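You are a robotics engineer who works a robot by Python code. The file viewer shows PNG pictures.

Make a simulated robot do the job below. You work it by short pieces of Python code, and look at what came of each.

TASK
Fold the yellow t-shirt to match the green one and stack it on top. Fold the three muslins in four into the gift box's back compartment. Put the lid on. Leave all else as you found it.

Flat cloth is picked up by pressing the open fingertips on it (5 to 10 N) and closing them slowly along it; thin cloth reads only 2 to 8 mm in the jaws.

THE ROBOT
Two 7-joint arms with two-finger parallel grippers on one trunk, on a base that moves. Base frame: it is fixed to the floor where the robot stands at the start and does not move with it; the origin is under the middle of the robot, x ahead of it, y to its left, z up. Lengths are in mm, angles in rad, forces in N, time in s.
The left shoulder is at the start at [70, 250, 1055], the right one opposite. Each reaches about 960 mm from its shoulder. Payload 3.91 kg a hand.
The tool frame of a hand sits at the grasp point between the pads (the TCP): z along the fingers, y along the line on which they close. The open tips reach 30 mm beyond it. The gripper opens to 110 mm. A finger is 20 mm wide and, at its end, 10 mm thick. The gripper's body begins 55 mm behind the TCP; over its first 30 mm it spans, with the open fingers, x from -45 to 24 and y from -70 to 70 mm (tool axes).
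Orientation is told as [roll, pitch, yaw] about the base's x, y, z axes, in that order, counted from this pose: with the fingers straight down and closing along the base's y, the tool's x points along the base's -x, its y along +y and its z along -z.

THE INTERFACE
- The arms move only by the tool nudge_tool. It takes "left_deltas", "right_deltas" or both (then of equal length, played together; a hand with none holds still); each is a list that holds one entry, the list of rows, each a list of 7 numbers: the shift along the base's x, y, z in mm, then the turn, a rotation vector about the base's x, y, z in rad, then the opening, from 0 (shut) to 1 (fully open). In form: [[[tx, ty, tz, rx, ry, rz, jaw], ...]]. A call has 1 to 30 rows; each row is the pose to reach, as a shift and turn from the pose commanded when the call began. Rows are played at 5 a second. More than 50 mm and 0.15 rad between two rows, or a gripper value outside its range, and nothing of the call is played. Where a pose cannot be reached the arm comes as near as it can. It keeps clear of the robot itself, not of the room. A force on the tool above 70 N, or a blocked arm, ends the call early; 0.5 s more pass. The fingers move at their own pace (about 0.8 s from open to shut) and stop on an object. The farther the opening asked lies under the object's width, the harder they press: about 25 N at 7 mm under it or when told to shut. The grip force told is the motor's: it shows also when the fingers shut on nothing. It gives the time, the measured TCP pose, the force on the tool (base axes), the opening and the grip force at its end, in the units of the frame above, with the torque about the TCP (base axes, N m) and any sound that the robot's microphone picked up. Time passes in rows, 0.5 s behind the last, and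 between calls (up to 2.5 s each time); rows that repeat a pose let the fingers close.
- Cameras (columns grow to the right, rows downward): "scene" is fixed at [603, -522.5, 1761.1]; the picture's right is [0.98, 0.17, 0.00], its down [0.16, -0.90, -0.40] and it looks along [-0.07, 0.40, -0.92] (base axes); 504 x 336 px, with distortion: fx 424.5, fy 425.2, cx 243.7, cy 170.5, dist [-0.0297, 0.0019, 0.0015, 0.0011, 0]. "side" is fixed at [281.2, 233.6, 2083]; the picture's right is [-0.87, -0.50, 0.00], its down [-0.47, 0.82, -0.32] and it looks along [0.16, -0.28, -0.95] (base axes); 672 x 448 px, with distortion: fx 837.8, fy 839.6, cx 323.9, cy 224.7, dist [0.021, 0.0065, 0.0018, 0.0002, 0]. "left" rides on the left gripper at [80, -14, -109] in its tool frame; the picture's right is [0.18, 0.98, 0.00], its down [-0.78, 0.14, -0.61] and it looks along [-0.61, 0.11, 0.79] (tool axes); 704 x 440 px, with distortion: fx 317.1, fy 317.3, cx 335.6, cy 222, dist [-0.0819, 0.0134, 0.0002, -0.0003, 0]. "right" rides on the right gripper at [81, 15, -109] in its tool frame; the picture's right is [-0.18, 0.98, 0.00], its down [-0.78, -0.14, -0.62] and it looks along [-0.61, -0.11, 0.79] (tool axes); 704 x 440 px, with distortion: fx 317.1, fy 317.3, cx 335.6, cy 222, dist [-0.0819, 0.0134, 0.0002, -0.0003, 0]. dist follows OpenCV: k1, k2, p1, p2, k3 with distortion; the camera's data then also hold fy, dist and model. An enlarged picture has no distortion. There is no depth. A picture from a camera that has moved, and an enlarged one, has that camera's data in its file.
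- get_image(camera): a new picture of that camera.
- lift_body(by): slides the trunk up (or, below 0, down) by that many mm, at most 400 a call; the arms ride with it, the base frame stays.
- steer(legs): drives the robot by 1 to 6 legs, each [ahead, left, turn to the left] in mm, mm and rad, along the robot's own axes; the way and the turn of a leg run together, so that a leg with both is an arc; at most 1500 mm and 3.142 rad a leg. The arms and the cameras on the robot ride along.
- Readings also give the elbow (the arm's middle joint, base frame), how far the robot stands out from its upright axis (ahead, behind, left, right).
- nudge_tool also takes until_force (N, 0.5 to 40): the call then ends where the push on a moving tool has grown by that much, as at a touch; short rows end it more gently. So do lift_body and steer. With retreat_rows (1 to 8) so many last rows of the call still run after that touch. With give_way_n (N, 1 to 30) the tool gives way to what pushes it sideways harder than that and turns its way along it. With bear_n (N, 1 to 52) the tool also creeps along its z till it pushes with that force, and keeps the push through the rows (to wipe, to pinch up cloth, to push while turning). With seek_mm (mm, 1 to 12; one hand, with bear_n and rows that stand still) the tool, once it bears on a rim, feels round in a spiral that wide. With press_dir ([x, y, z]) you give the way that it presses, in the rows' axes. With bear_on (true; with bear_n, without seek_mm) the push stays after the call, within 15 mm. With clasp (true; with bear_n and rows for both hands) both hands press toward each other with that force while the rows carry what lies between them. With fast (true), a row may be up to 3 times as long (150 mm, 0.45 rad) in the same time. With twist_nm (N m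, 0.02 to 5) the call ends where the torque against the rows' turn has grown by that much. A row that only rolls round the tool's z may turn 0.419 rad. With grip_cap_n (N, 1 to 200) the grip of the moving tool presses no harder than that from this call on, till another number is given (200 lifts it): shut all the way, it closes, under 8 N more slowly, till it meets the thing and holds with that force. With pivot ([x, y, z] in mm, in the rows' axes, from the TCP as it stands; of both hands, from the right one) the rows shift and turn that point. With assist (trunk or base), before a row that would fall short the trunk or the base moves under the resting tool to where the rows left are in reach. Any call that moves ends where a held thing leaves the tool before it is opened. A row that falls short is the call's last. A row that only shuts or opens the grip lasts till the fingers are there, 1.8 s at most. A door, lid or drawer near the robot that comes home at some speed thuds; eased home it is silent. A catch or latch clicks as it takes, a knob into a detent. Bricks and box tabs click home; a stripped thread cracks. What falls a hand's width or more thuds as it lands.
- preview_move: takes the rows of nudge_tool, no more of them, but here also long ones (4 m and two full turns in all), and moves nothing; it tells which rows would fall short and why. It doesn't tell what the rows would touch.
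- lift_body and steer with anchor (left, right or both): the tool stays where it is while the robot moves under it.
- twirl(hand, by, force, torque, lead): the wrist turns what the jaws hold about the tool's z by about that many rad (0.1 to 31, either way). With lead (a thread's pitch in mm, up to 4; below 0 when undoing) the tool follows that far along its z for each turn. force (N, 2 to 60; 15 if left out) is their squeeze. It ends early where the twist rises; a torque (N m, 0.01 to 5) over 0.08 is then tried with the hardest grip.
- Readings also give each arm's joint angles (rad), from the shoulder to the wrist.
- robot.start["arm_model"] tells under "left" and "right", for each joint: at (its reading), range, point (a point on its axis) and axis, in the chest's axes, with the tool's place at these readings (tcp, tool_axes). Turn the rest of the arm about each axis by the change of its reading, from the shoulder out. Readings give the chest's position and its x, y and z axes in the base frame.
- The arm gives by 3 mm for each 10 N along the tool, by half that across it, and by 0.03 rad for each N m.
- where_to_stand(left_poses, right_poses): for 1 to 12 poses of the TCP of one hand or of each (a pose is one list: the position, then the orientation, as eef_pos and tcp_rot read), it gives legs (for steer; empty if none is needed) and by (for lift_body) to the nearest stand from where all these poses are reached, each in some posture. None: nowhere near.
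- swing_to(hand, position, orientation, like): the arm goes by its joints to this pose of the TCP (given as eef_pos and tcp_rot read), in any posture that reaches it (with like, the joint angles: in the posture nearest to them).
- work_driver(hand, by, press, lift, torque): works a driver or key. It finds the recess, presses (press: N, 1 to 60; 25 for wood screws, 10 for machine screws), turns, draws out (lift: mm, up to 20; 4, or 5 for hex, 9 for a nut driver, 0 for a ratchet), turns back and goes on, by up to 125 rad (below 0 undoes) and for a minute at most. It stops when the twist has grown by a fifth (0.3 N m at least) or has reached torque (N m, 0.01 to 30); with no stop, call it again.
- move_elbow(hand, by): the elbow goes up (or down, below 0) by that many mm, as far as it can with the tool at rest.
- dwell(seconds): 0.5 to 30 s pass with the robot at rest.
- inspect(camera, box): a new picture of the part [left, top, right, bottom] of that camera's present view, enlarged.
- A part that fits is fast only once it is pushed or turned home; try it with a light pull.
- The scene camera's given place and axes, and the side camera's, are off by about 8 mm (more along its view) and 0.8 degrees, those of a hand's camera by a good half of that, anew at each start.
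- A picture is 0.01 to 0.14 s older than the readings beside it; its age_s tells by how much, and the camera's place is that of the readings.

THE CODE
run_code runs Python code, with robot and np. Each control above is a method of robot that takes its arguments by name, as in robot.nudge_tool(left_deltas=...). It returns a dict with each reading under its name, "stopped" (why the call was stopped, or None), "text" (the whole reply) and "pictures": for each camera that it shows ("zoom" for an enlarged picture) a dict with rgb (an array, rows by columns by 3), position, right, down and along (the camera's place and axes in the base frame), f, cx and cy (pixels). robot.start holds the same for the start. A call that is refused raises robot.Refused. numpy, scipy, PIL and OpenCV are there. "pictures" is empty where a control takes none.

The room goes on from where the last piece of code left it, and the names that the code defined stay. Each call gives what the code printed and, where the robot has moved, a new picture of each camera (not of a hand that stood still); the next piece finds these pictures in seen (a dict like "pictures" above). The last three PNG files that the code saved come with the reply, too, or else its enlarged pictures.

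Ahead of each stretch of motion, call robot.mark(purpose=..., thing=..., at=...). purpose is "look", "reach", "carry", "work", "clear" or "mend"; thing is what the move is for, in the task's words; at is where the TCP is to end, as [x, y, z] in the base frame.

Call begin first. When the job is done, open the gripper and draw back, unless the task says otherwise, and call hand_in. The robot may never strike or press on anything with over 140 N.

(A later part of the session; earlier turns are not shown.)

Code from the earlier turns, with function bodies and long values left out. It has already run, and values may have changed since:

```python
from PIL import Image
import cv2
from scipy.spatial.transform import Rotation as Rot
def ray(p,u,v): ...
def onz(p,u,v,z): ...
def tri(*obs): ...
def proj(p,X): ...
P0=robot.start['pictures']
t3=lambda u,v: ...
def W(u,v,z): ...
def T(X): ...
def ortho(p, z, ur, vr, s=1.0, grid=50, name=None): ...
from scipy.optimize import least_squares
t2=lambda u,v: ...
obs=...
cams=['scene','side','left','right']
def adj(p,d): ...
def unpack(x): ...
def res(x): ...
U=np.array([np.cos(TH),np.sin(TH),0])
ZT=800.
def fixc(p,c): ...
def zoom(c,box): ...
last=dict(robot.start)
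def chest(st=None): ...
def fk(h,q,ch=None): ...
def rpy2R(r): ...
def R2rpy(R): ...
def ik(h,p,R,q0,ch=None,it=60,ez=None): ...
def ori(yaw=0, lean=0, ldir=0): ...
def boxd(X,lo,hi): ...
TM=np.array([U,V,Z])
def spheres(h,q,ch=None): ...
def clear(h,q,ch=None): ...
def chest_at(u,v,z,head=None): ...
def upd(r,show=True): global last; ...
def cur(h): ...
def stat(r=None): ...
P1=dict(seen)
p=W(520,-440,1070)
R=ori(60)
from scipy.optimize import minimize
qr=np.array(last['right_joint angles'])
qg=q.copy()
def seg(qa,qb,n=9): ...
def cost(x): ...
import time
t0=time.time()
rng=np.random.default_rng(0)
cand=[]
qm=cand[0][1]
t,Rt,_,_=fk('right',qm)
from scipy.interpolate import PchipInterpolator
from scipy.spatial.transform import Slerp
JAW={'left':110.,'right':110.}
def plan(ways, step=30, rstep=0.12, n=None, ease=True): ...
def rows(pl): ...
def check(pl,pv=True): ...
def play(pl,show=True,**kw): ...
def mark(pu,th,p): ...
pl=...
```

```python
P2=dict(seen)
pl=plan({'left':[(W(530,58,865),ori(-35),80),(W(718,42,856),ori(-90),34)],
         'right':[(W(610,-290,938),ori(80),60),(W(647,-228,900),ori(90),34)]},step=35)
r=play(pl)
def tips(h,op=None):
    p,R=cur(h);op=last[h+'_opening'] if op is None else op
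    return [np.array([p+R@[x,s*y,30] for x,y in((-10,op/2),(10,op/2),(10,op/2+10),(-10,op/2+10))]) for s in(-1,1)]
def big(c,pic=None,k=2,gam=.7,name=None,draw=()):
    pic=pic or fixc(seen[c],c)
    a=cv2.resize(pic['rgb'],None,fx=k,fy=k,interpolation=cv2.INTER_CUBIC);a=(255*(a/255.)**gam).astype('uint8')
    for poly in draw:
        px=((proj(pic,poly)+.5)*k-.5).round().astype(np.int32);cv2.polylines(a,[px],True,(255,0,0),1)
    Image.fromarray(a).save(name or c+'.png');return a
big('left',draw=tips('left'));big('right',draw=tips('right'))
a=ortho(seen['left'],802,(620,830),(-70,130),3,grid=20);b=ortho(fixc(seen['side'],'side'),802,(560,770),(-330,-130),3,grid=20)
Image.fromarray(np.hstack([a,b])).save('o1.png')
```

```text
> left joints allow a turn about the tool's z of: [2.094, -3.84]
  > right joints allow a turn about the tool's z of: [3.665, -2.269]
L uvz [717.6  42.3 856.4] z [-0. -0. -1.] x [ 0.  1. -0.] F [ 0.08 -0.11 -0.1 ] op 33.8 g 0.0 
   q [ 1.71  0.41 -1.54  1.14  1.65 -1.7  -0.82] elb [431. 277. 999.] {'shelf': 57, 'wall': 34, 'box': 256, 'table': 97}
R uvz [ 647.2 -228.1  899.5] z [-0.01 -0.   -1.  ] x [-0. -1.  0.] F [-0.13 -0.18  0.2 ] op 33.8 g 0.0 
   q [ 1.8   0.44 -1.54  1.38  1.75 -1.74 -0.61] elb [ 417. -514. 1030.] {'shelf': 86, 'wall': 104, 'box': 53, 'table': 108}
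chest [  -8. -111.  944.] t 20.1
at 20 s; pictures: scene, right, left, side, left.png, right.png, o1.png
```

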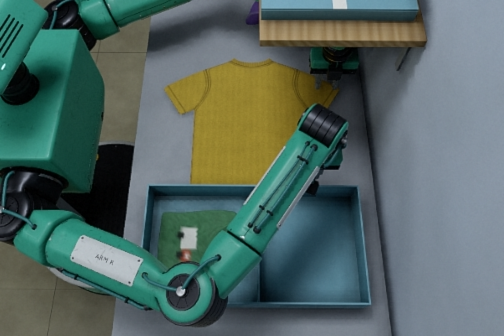

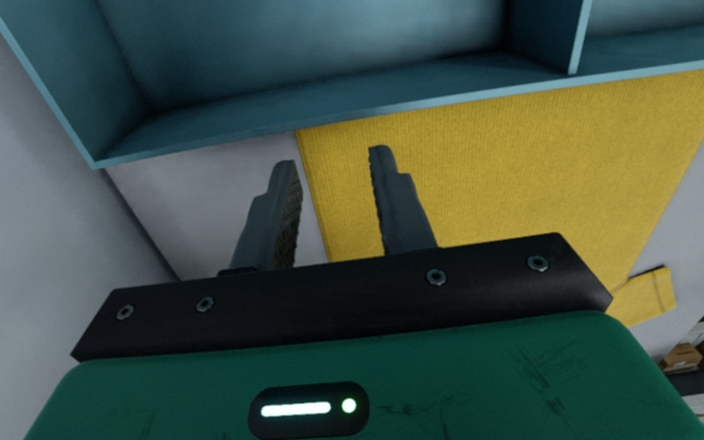

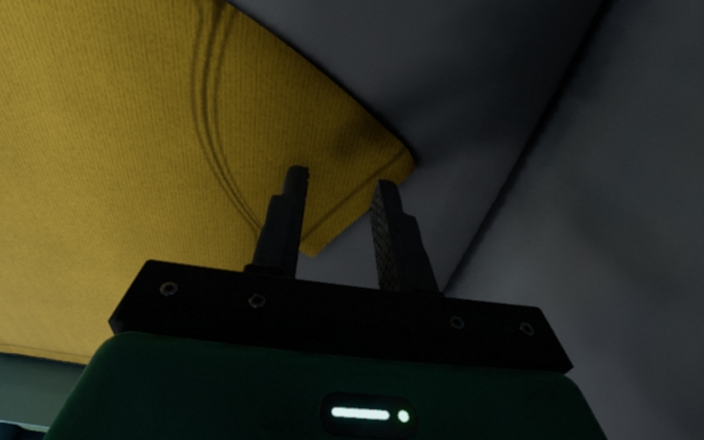

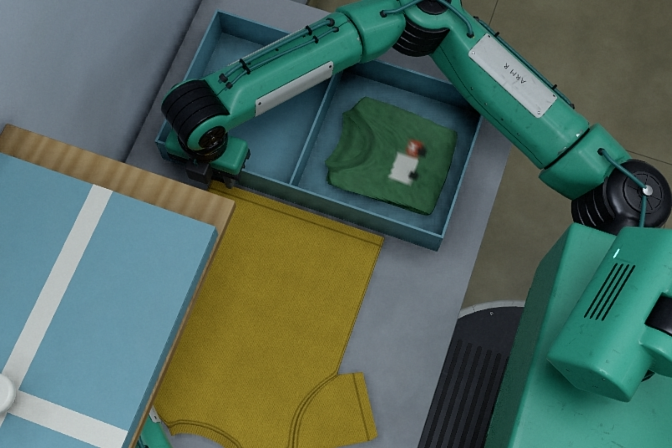

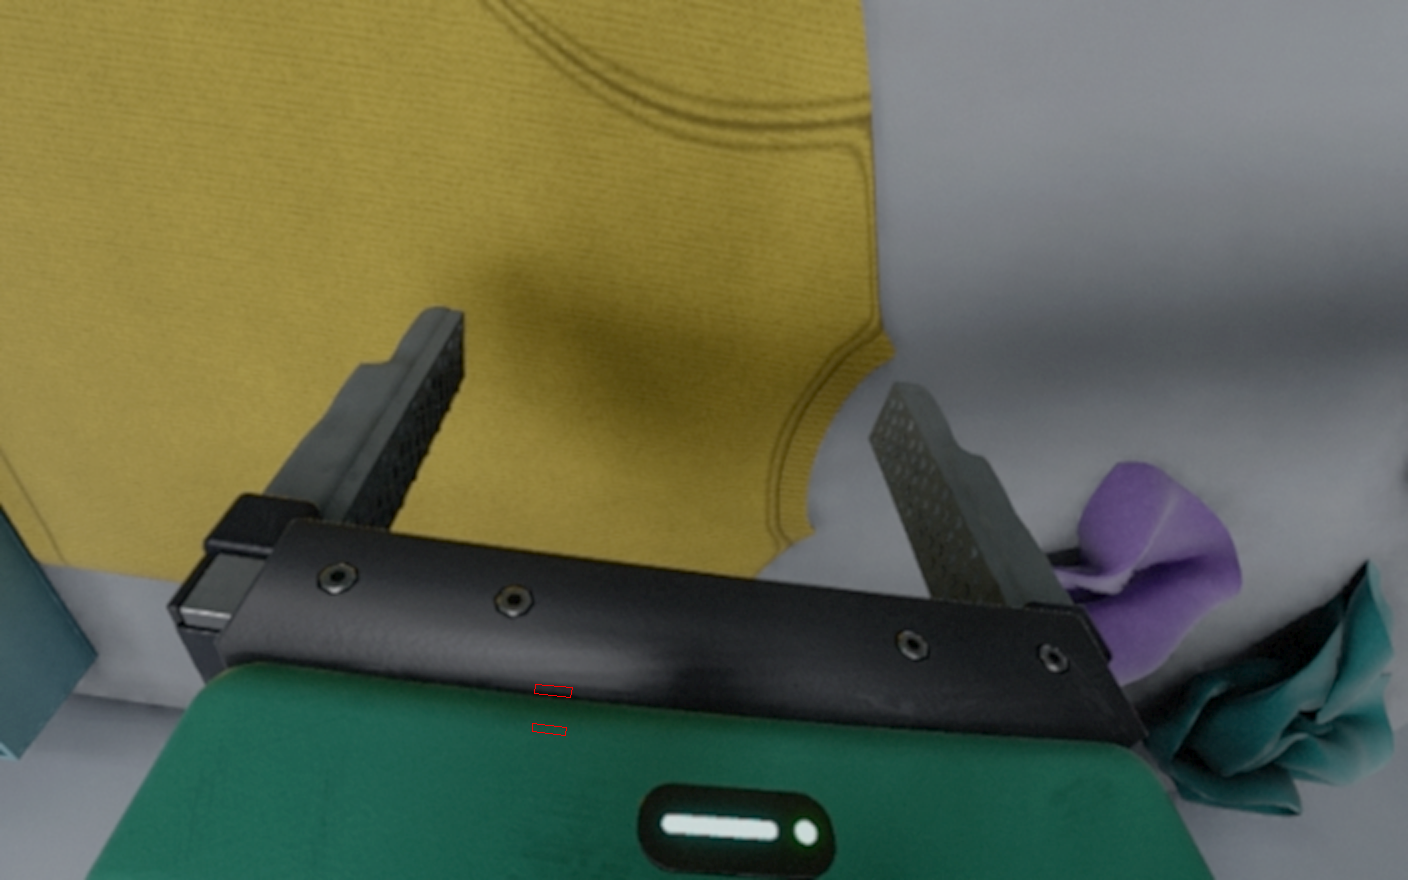

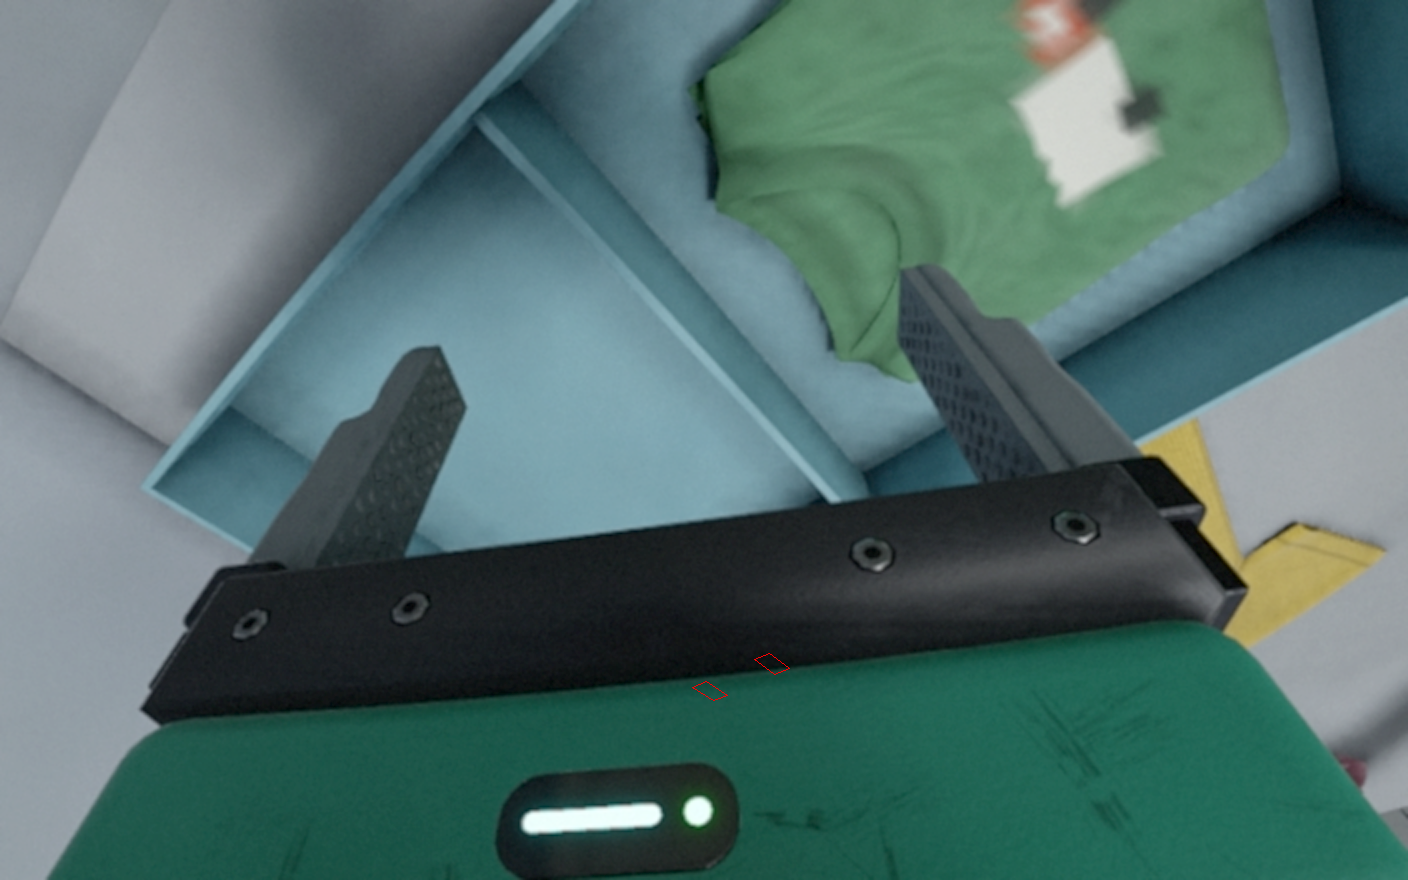

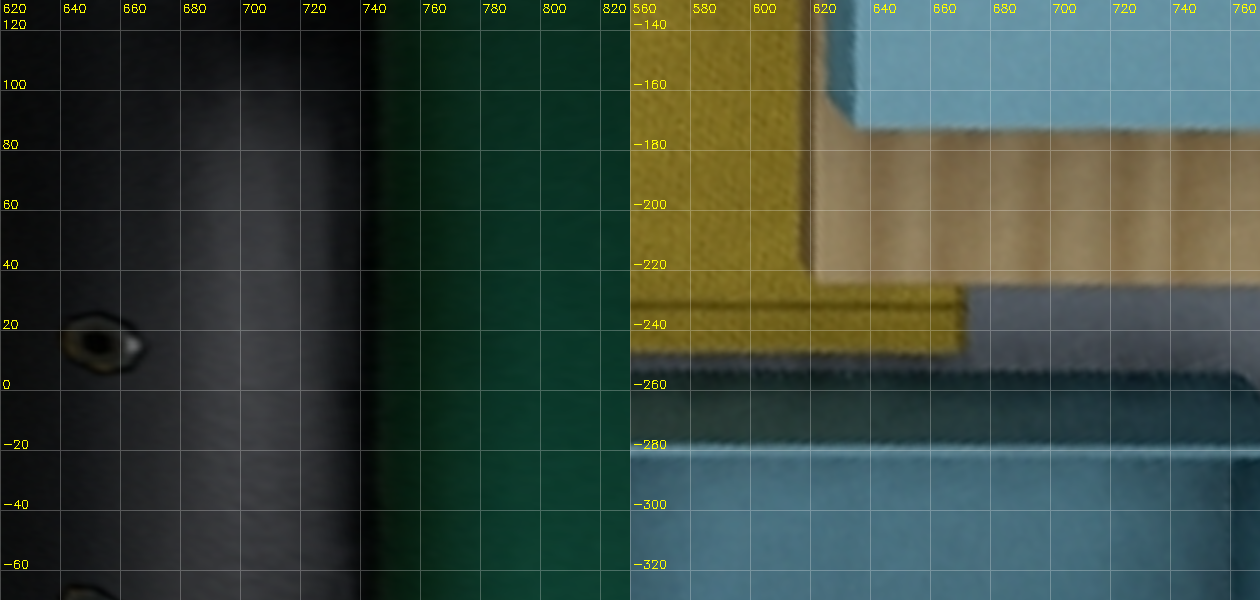

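```python
P3=dict(seen)
def img(c): return fixc(robot.get_image(camera=c)['pictures'][c],c)
out=[]
for h in('left','right'):
    z=robot.inspect(camera=h,box=[260,120,436,230])['pictures']['zoom']
    out.append(big(h,z,k=1,gam=.5,name='tmp.png',draw=tips(h)))
Image.fromarray(np.hstack(out)).save('tips.png')
a=ortho(P3['left'],802,(620,830),(-70,130),3,grid=20);b=ortho(P3['right'],802,(560,770),(-300,-100),3,grid=20);c=ortho(P3['right'],870,(560,770),(-330,-130),3,grid=20)
Image.fromarray((255*(np.hstack([a,b,c])/255.)**.6).astype('uint8')).save('o1.png')
for h,obs_ in(('left',[(463,312),(465,375),(895,383),(869,438)]),('right',[(439,346),(466,408),(901,269),(898,342)])):
    p=np.array(robot.start[h+'_eef_pos']);R=rpy2R(robot.start[h+'_tcp_rot'])
    X=[p+R@[x,y,30] for y in(-54.9,54.9) for x in(10,-10)]
    print(h,proj(P0[h],X)-np.array([t2(*o) for o in obs_]))
```

```text
left [[ -4.65 -10.16]
 [ -4.76  -5.71]
 [ -1.21 -10.  ]
 [ -2.08  -6.39]]
right [[ 5.98  9.44]
 [ 6.34  9.42]
 [-6.23 12.29]
 [-5.58 11.54]]
at 20 s; pictures: tmp.png, tips.png, o1.png
```

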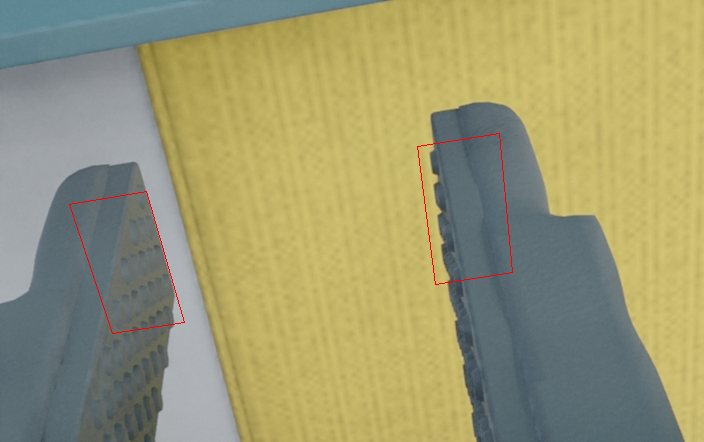

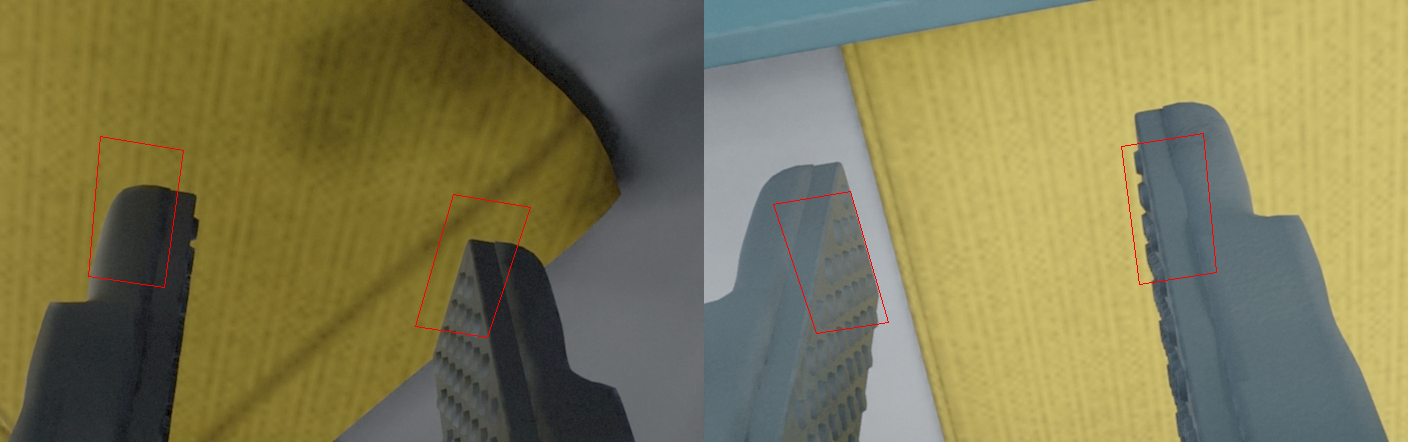

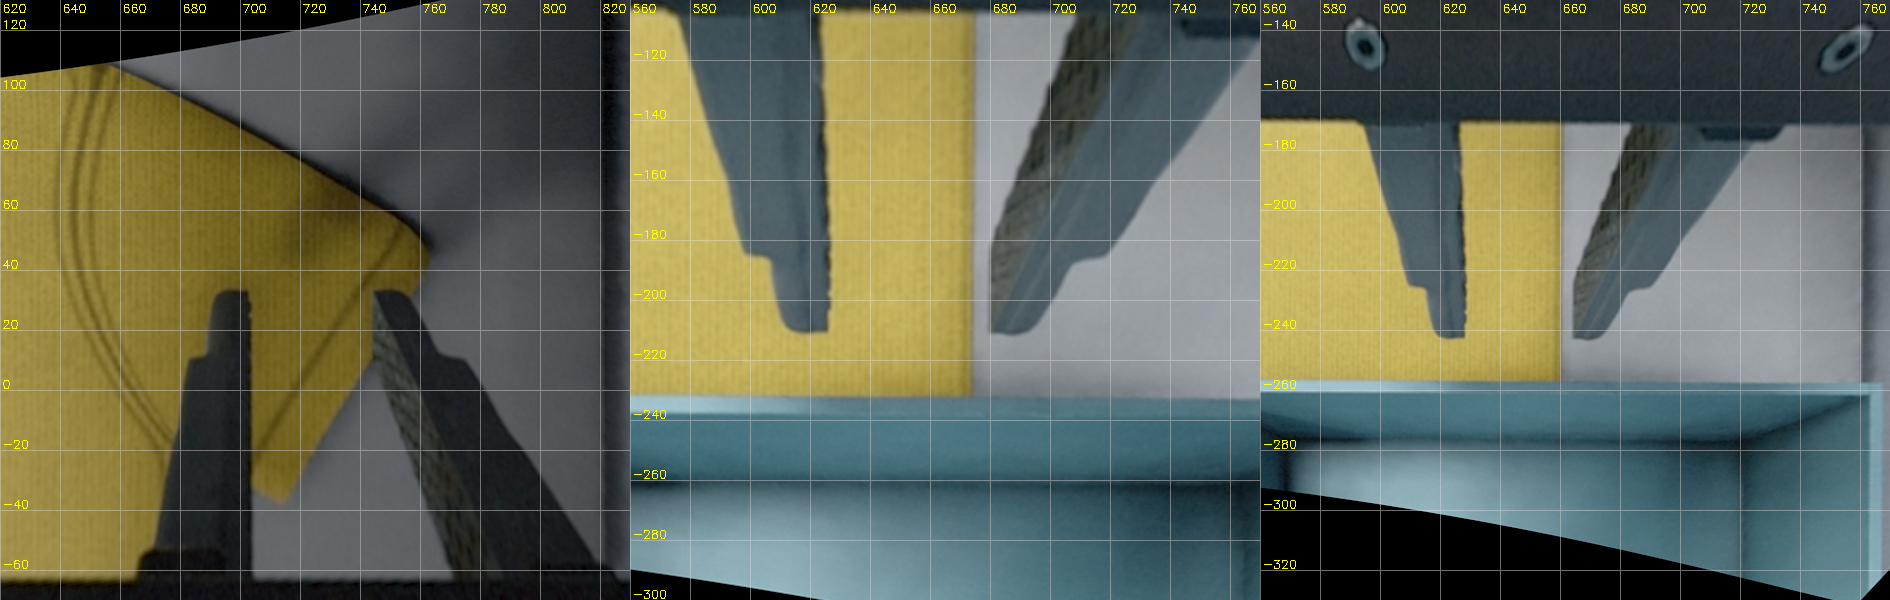

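```python
# camera frame from tool frame (nominal), so that tool pose can be had from any hand picture
def camM(p): return np.array([p['right'],p['down'],p['along']],float).T
CT={}
for h in('left','right'):
    p=np.array(robot.start[h+'_eef_pos']);R=rpy2R(robot.start[h+'_tcp_rot'])
    CT[h]=(R.T@(P0[h]['position']-p),R.T@camM(P0[h]))
def adjh(p,d):
    q=dict(p);M=camM(p);R=Rot.from_rotvec(M@d[3:]).as_matrix()
    q['position']=np.array(p['position'])+M@d[:3]
    for k in('right','down','along'): q[k]=R@np.array(p[k])
    return q
PS={'scene':P0['scene'],'side':P0['side'],'left':P0['left'],'right':P0['right'],'left1':P1['left'],'left2':P2['left'],'right2':P2['right'],'left3':P3['left'],'right3':P3['right']}
ob={k:(v[0],list(v[1])) for k,v in obs.items()}
ob['slv n bot']=('tab',[('side',t3(1088,1117)),('right2',t2(1296,522)),('right3',(666,264))])
for n,c,px in[('col n','left1',(417,126)),('col f','left1',(391,204)),('slv f bot','left1',(240,261)),('hem f','left1',(81,220)),('bf+','left1',(68,302)),
 ('col n','left2',t2(893,356)),('col f','left2',t2(812,531)),('bf+','left2',t2(18,758)),('bf-','right2',t2(143,488)),('d-','right2',t2(478,118)),('slv n top','right2',t2(1385,550)),
 ('slv f top','left3',(415,168)),('slv f bot','left3',(313,257)),('bf+','right3',(93,168)),('d+','right3',(571,75)),('slv n top','right3',(677,307))]: ob[n][1].append((c,px))
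z4=lambda u,v:(260+(u+.5)/4-.5,120+(v+.5)/4-.5)
FT={'left':[((10,-54.9,30),t2(463,312)),((-10,-54.9,30),t2(465,375)),((10,54.9,30),t2(895,383)),((-10,54.9,30),t2(869,438)),((10,-16.9,30),z4(196,194)),((10,16.9,30),z4(469,239))],
'right':[((10,-54.9,30),t2(439,346)),((-10,-54.9,30),t2(466,408)),((10,54.9,30),t2(901,269)),((-10,54.9,30),t2(898,342)),((10,-16.9,30),z4(138,163)),((10,16.9,30),z4(432,113))]}
nm=list(ob);hp=[k for k in PS if k[:4] in('left','righ')]
def unpack2(x):
    D={c:x[6*i:6*i+6] for i,c in enumerate(cams)};C={c:adj(PS[c],D[c]) for c in cams[:2]}
    for i,k in enumerate(hp): C[k]=adj(adjh(PS[k],D[k.rstrip('123')]),x[27+6*i:33+6*i])
    zs=dict(zip(['tab','rim','shelf'],x[24:27]));o=27+6*len(hp)
    return D,C,zs,{n:np.array([*x[o+2*i:o+2+2*i],zs[ob[n][0]]]) for i,n in enumerate(nm)}
def res2(x):
    D,C,zs,X=unpack2(x);r=[]
    for n in nm:
        for c,px in ob[n][1]: r+=list((proj(C[c],X[n])[0]-px)/(0.5 if c in cams[:2] else 1.))
    for h in FT:
        t,M=CT[h];p=dict(P0[h]);p.update(position=t,right=M[:,0],down=M[:,1],along=M[:,2]);p=adjh(p,D[h])
        for X_,px in FT[h]: r+=list((proj(p,X_)[0]-px)/1.)
    for i,c in enumerate(cams):
        sp,sr=(6,0.008) if i<2 else (4,0.006)
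        r+=list(D[c][:3]/sp)+list(D[c][3:]/sr)
    for i in range(len(hp)): r+=list(x[27+6*i:30+6*i]/2)+list(x[30+6*i:33+6*i]/.003)
    return np.array(r)
X0=np.array([tri(*[(PS[c],*px) for c,px in ob[n][1]])[0] for n in nm])
x0=np.r_[np.zeros(24),800,870,1177,np.zeros(6*len(hp)),X0[:,:2].ravel()]
s2=least_squares(res2,x0,x_scale='jac',loss='soft_l1')
DC,C2,zs,XX=unpack2(s2.x);print(s2.cost,zs,np.abs(s2.fun).max())
for c in cams: print(c,DC[c][:3],DC[c][3:]*1000)
for i,k in enumerate(hp): print(k,TM@s2.x[27+6*i:30+6*i],s2.x[30+6*i:33+6*i]*1000)
for n in nm: print(n,T(XX[n]))
def fixc(p,c): return adj(p,DC[c]) if c in('scene','side') else adjh(p,DC[c])
L3=fixc(P3['left'],'left');R3=fixc(P3['right'],'right')
print(T(onz(L3,415,168,802)),T(onz(L3,313,257,802)),T(onz(L3,500,195,800)),T(onz(R3,297,130,802)),T(onz(R3,329,260,802)),T(onz(R3,320,126,870)))
```

```text
34.511904458462496 {'tab': np.float64(800.5827482849224), 'rim': np.float64(867.3382198683253), 'shelf': np.float64(1174.966759890601)} 3.4364984075297116
scene [ 0.65  4.69 -0.12] [-2.67  4.28 -4.89]
side [ 0.37  1.15 -2.91] [-7.11 -7.95 -9.54]
left [-1.65 -4.15 -2.4 ] [1.26 0.47 1.72]
right [-1.15  3.91  8.45] [1.68 7.57 0.47]
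left [ 1.26  0.02 -1.29] [ 0.71  0.6  -0.8 ]
right [1.24 0.36 0.5 ] [ 1.68 -1.03  0.43]
left1 [-0.84  0.3  -0.27] [-0.13  0.31  0.65]
left2 [0.08 0.14 0.99] [ 0.92 -0.39 -0.38]
right2 [ 0.5  -3.24 -0.19] [0.22 1.91 1.73]
left3 [-0.52  3.69  0.11] [ 0.52  0.39 -0.29]
right3 [-2.33 -2.63  0.37] [-1.69 -2.83 -1.11]
bf- [ 762.45 -512.03  867.34]
bf+ [ 763.97 -253.36  867.34]
bn- [ 287.9  -510.66  867.34]
d- [ 536.78 -507.88  867.34]
d+ [ 537.45 -257.23  867.34]
slv n top [285.67  51.76 800.58]
slv f top [761.07  52.37 800.58]
slv f bot [711.63 -29.91 800.58]
col n [474.68 154.02 800.58]
col f [573.84 153.26 800.58]
hem f [ 672.14 -245.94  800.58]
tab corner [ 224.47 -612.21  800.58]
shelf n [ 533.44 -103.84 1174.97]
shelf f [ 825.37 -103.49 1174.97]
slv n bot [336.64 -31.05 800.58]
[760.94  49.06 802.  ] [712.56 -32.12 802.  ] [821.22  40.18 800.  ] [ 671.71 -225.36  802.  ] [ 673.31 -103.54  802.  ] [ 649.1  -250.28  870.  ]
at 20 s; pictures: none, as the robot has not moved
```

```python
mark('reach','yellow t-shirt',W(728,40,832))
pl=plan({'left':[(W(728,40,845),ori(-90),34),(W(728,40,838),None,34)],'right':[(W(647,-230,850),ori(90),34),(W(647,-230,838),None,34)]},step=18)
r=play(pl)
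def still(hs,n): return {h:[(*cur(h),JAW[h])]*n for h in hs}
r=play(still(['left','right'],6),bear_n=7)
```

```text
> left joints allow a turn about the tool's z of: [2.094, -3.84]
  > right joints allow a turn about the tool's z of: [3.665, -2.269]
L uvz [727.9  40.3 837.8] z [-0. -0. -1.] x [ 0.  1. -0.] F [-0.02 -0.1  -0.2 ] op 33.8 g 0.1 
   q [ 1.68  0.38 -1.54  1.1   1.63 -1.68 -0.85] elb [435. 269. 989.] {'shelf': 75, 'wall': 23, 'box': 250, 'table': 93}
R uvz [ 647.2 -229.4  838.1] z [ 0. -0. -1.] x [ 0.01 -1.    0.  ] F [0.  0.  0.2] op 33.8 g 0.1 
   q [ 1.71  0.46 -1.56  1.44  1.68 -1.66 -0.6 ] elb [ 419. -523.  997.] {'shelf': 125, 'wall': 104, 'box': 26, 'table': 95}
chest [  -8. -111.  944.] t 21.4
  > left joints allow a turn about the tool's z of: [2.094, -3.84]
  > right joints allow a turn about the tool's z of: [3.665, -2.269]
L uvz [727.9  39.9 831.4] z [ 0.  0. -1.] x [-0.  1.  0.] F [0.28 0.46 7.8 ] op 33.8 g 0.0 
   q [ 1.68  0.38 -1.54  1.1   1.62 -1.67 -0.84] elb [435. 269. 985.] {'shelf': 81, 'wall': 23, 'box': 249, 'table': 89}
R uvz [ 646.7 -229.3  834.2] z [ 0. -0. -1.] x [ 0.01 -1.    0.  ] F [1.13 0.12 6.2 ] op 33.8 g 0.1 
   q [ 1.7   0.46 -1.56  1.44  1.67 -1.65 -0.6 ] elb [ 419. -523.  994.] {'shelf': 127, 'wall': 105, 'box': 22, 'table': 91}
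chest [  -9. -111.  945.] t 22.8
at 23 s; pictures: scene, right, left, side
```

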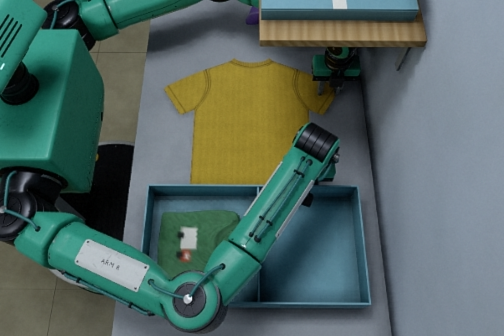

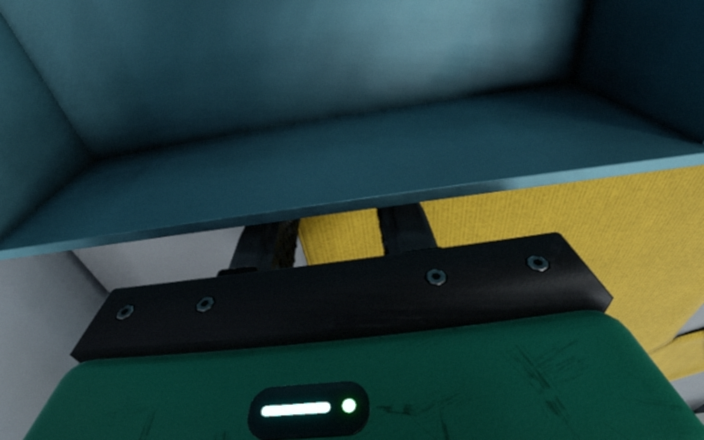

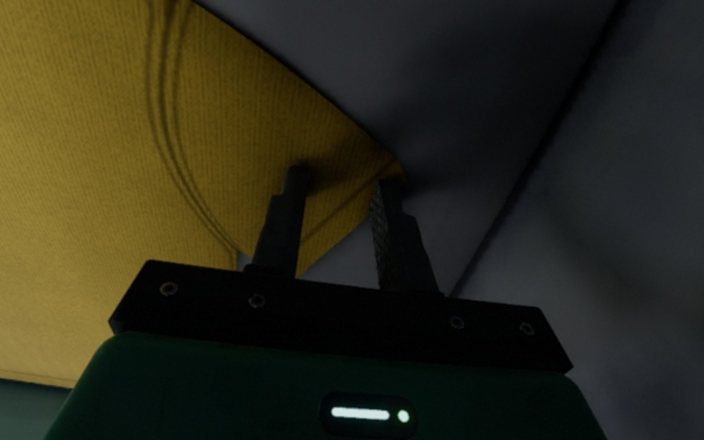

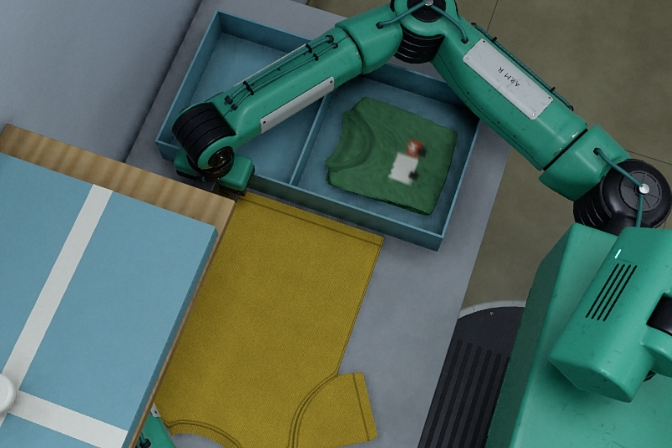

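```python
def pinch(shifts,F=7,n=7,pre=0,**kw):
    pl={}
    for h,s in shifts.items():
        p,R=cur(h);j=JAW[h]
        pl[h]=[(p,R,j)]*pre+[(p+np.array(s)*(i+1)/n,R,j*(1-(i+1)/n)) for i in range(n)]+[(p+np.array(s),R,0)]*2
    return play(pl,bear_n=F,**kw)
def stat(r=None):
    if r is not None and r.get('stopped'): print('STOPPED',r['stopped'])
    if r is not None:
        for l in r['text'].split('\n'):
            if not l.startswith(('left_','right_','t:','trunk travel','robot x','stands out','chest ','left joints allow','right joints allow')): print('  >',l)
    for h in('left','right'):
        p,R=cur(h);q=np.array(last[h+'_joint angles'])
        print(h[0].upper(),'uvz',T(p).round(1),'z',(TM@R[:,2]).round(2),'x',(TM@R[:,0]).round(2),'F',(TM@np.array(last[h+'_ft_force'])).round(1),'op',last[h+'_opening'],'g',last[h+'_gripper_force'],'\n   q',q,'elb',T(last[h+'_elbow']).round(),list(clear(h,q).values()))
    print('chest',T(last['chest position']).round(),'t',last['t'])
mark('work','yellow t-shirt',W(716,40,832))
r=pinch({'left':-12*U,'right':-12*U})
def hz(h,box=(200,80,500,268),gam=.55):
    z=fixc(robot.inspect(camera=h,box=list(box))['pictures']['zoom'],h);return (255*(z['rgb']/255.)**gam).astype('uint8')
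Image.fromarray(np.hstack([hz('left'),hz('right')])).save('h.png')
```

```text
L uvz [715.7  39.8 831.7] z [ 0.  0. -1.] x [-0.01  1.    0.  ] F [0.8 0.2 7.1] op 3.4 g 24.3 
   q [ 1.67  0.41 -1.54  1.17  1.62 -1.67 -0.8 ] elb [431. 279. 984.] [81, 36, 248, 89]
R uvz [ 635.2 -229.7  834.1] z [ 0.01  0.   -1.  ] x [ 0.01 -1.   -0.  ] F [2.  0.4 7.4] op 5.7 g 5.3 
   q [ 1.7   0.48 -1.56  1.49  1.67 -1.65 -0.57] elb [ 416. -530.  993.] [127, 116, 22, 91]
chest [  -9. -111.  945.] t 24.8
at 25 s; pictures: scene, right, left, side, h.png
```

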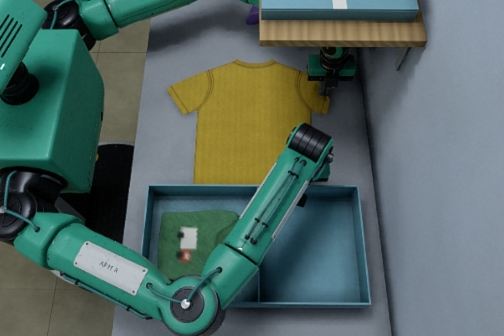

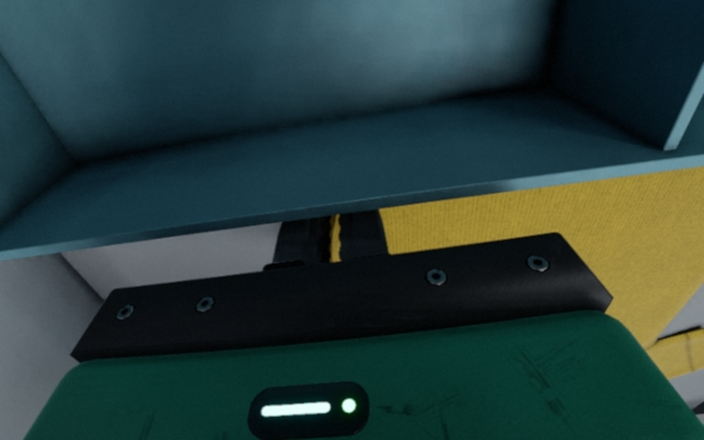

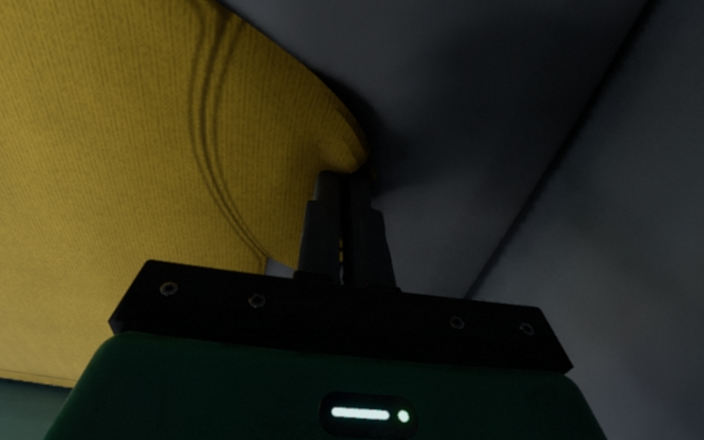

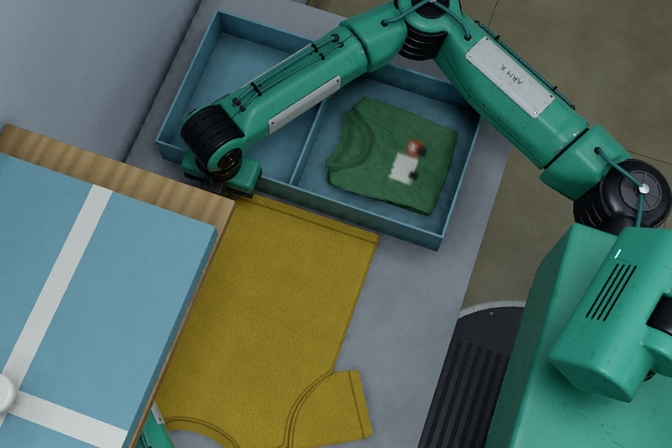

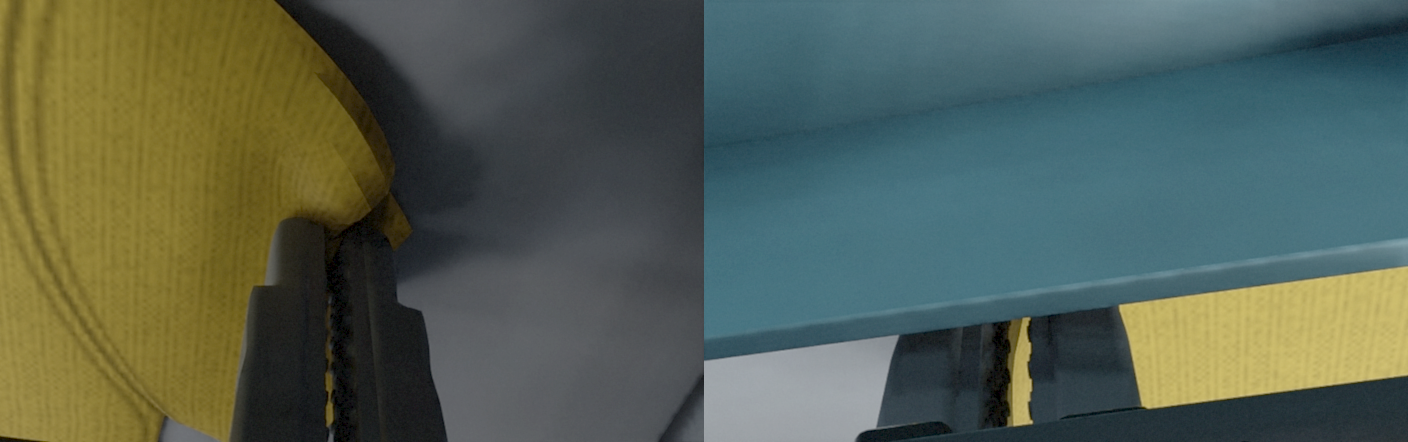

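```python
r=robot.get_image(camera='scene');print(r['text'])
def top(ur=(200,850),vr=(-300,200),s=1.2,z=802,grid=50,name='o1.png'):
    ims=[]
    for c in('scene','side'):
        p=img(c);X=[W(u,v,z) for u in ur for v in vr];px=proj(p,X);H,Wd=p['rgb'].shape[:2]
        b=[max(0,px[:,0].min()),max(0,px[:,1].min()),min(Wd,px[:,0].max()),min(H,px[:,1].max())]
        try: p=zoom(c,b)
        except Exception as e: print(e)
        ims.append(ortho(p,z,ur,vr,s,grid))
    Image.fromarray((255*(np.hstack(ims)/255.)**.8).astype('uint8')).save(name)
top((260,780),(-280,180),1.6)
r=upd(robot.dwell(seconds=0.5))
```

```text
taken
L uvz [715.7  39.8 831.8] z [ 0.  0. -1.] x [-0.01  1.    0.  ] F [0.5 0.1 7.3] op 3.4 g 24.8 
   q [ 1.67  0.41 -1.54  1.17  1.62 -1.67 -0.8 ] elb [431. 279. 984.] [81, 36, 248, 89]
R uvz [ 635.2 -229.7  834.1] z [ 0.01  0.   -1.  ] x [ 0.01 -1.   -0.  ] F [2.  0.5 7.2] op 5.7 g 5.2 
   q [ 1.7   0.48 -1.56  1.49  1.67 -1.65 -0.57] elb [ 416. -530.  993.] [127, 116, 22, 91]
chest [  -9. -111.  945.] t 27.6
at 28 s; pictures: scene, side, o1.png
```

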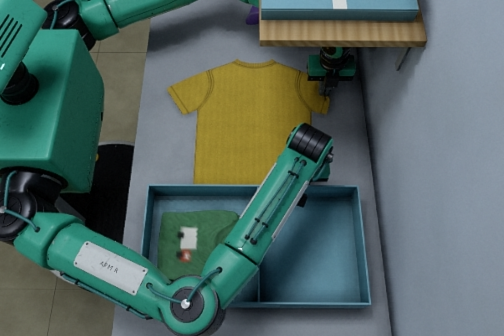

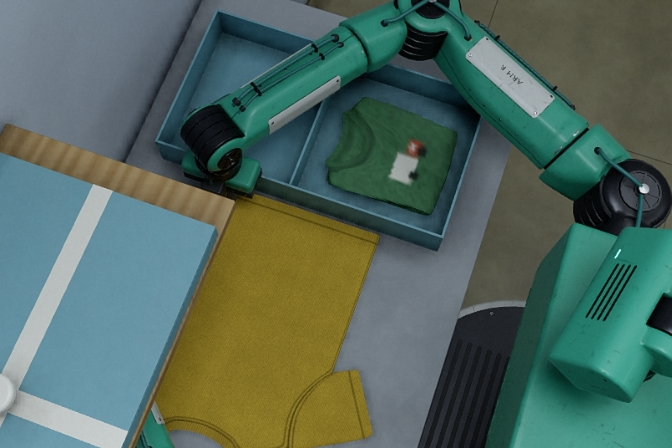

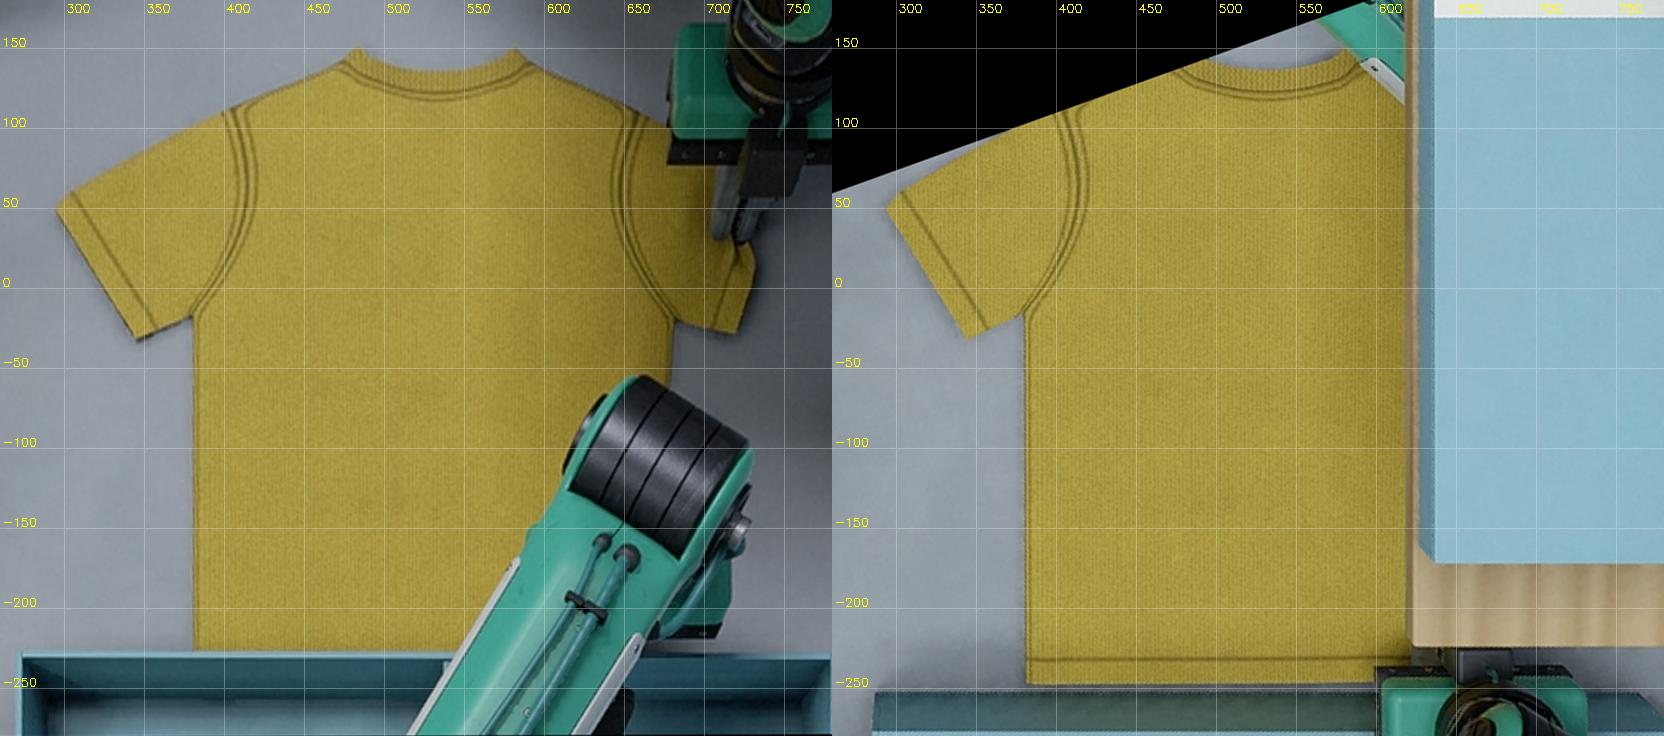

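```python
DZ={'left':0.,'right':2.5}
def tp(h,u,v,zt,R,j=None): return (W(u,v,ZT+zt+DZ[h])-30*R[:,2],R,j)
def bodypts(p,R,h):
    P=[[x,y,z] for x in(-45,24) for y in np.linspace(-72,72,7) for z in(-55,-85)]+[[80+x,(-14 if h=='left' else 14)+y,-109+z] for x in(-20,20) for y in(-20,20) for z in(-25,12)]
    return (p+np.array(P)@R.T)@TM.T
def boxclear(pl):
    for h,w in pl.items():
        print(' body',h,'box',round(min(boxd(bodypts(p,R,h),np.array([285,-513,800.]),np.array([765,-251,868.])).min() for p,R,j in w),1),'table',round(min(bodypts(p,R,h)[:,2].min() for p,R,j in w)-800,1))
h='left';wl=[tp(h,703,40,35,ori(-90,3,0),0),tp(h,655,40,62,ori(-90,12,0)),tp(h,595,40,62,ori(-90,24,0)),tp(h,545,40,42,ori(-90,34,0)),tp(h,514,40,16,ori(-90,40,0))]
h='right';wr=[tp(h,629,-230,22,ori(89,3,-25),0),tp(h,619,-230,38,ori(87,11,-25)),tp(h,606,-230,40,ori(84,21,-25)),tp(h,596,-230,30,ori(82,30,-25)),tp(h,592,-230,16,ori(80,36,-25))]
pl=plan({'left':wl,'right':wr},step=18,rstep=.08);check(pl);boxclear(pl)
```

```text
chk left 17 rows {'shelf': 28, 'wall': 35, 'box': 247, 'table': 41} err 0.0 q [ 1.72  0.8  -1.6   2.36  1.   -1.55  0.01]
 chk right 17 rows {'shelf': 90, 'wall': 115, 'box': 24, 'table': 48} err 0.0 q [ 1.82  0.5  -1.72  1.97  1.16 -1.66  0.04]
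 arms apart 132
 pv: every row is in reach
 body left box 246.0 table 34.8
 body right box 22.7 table 39.5
at 28 s; pictures: scene, side
```

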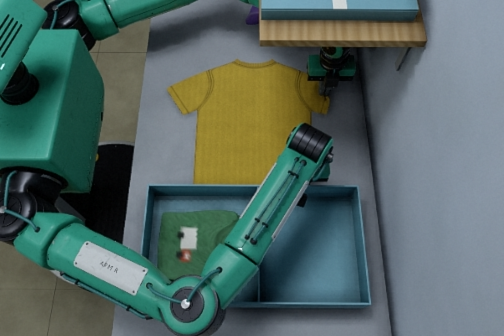

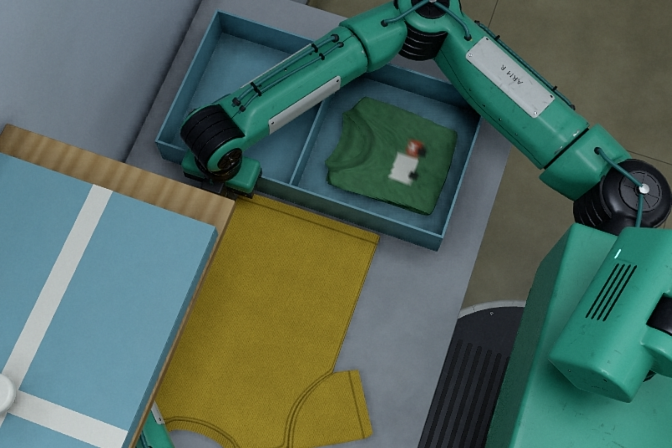

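```python
mark('work','yellow t-shirt',wl[-1][0])
r=play(pl)
top((260,780),(-280,180),1.6)
```

```text
L uvz [495.1  40.8 835. ] z [ 0.64  0.   -0.77] x [0.   1.   0.01] F [-0.  -0.3  1.1] op 3.0 g 25.3 
   q [ 1.71  0.8  -1.59  2.37  1.   -1.57  0.  ] elb [350. 410. 985.] [176, 315, 247, 39]
R uvz [ 576.1 -222.8  839.3] z [ 0.53 -0.25 -0.81] x [-0.22 -0.96  0.15] F [0.  0.2 0.1] op 4.9 g 3.0 
   q [ 1.82  0.51 -1.71  1.98  1.16 -1.67  0.05] elb [ 405. -539. 1029.] [132, 217, 27, 48]
chest [  -9. -110.  944.] t 31.5
at 32 s; pictures: scene, right, left, side, o1.png
```

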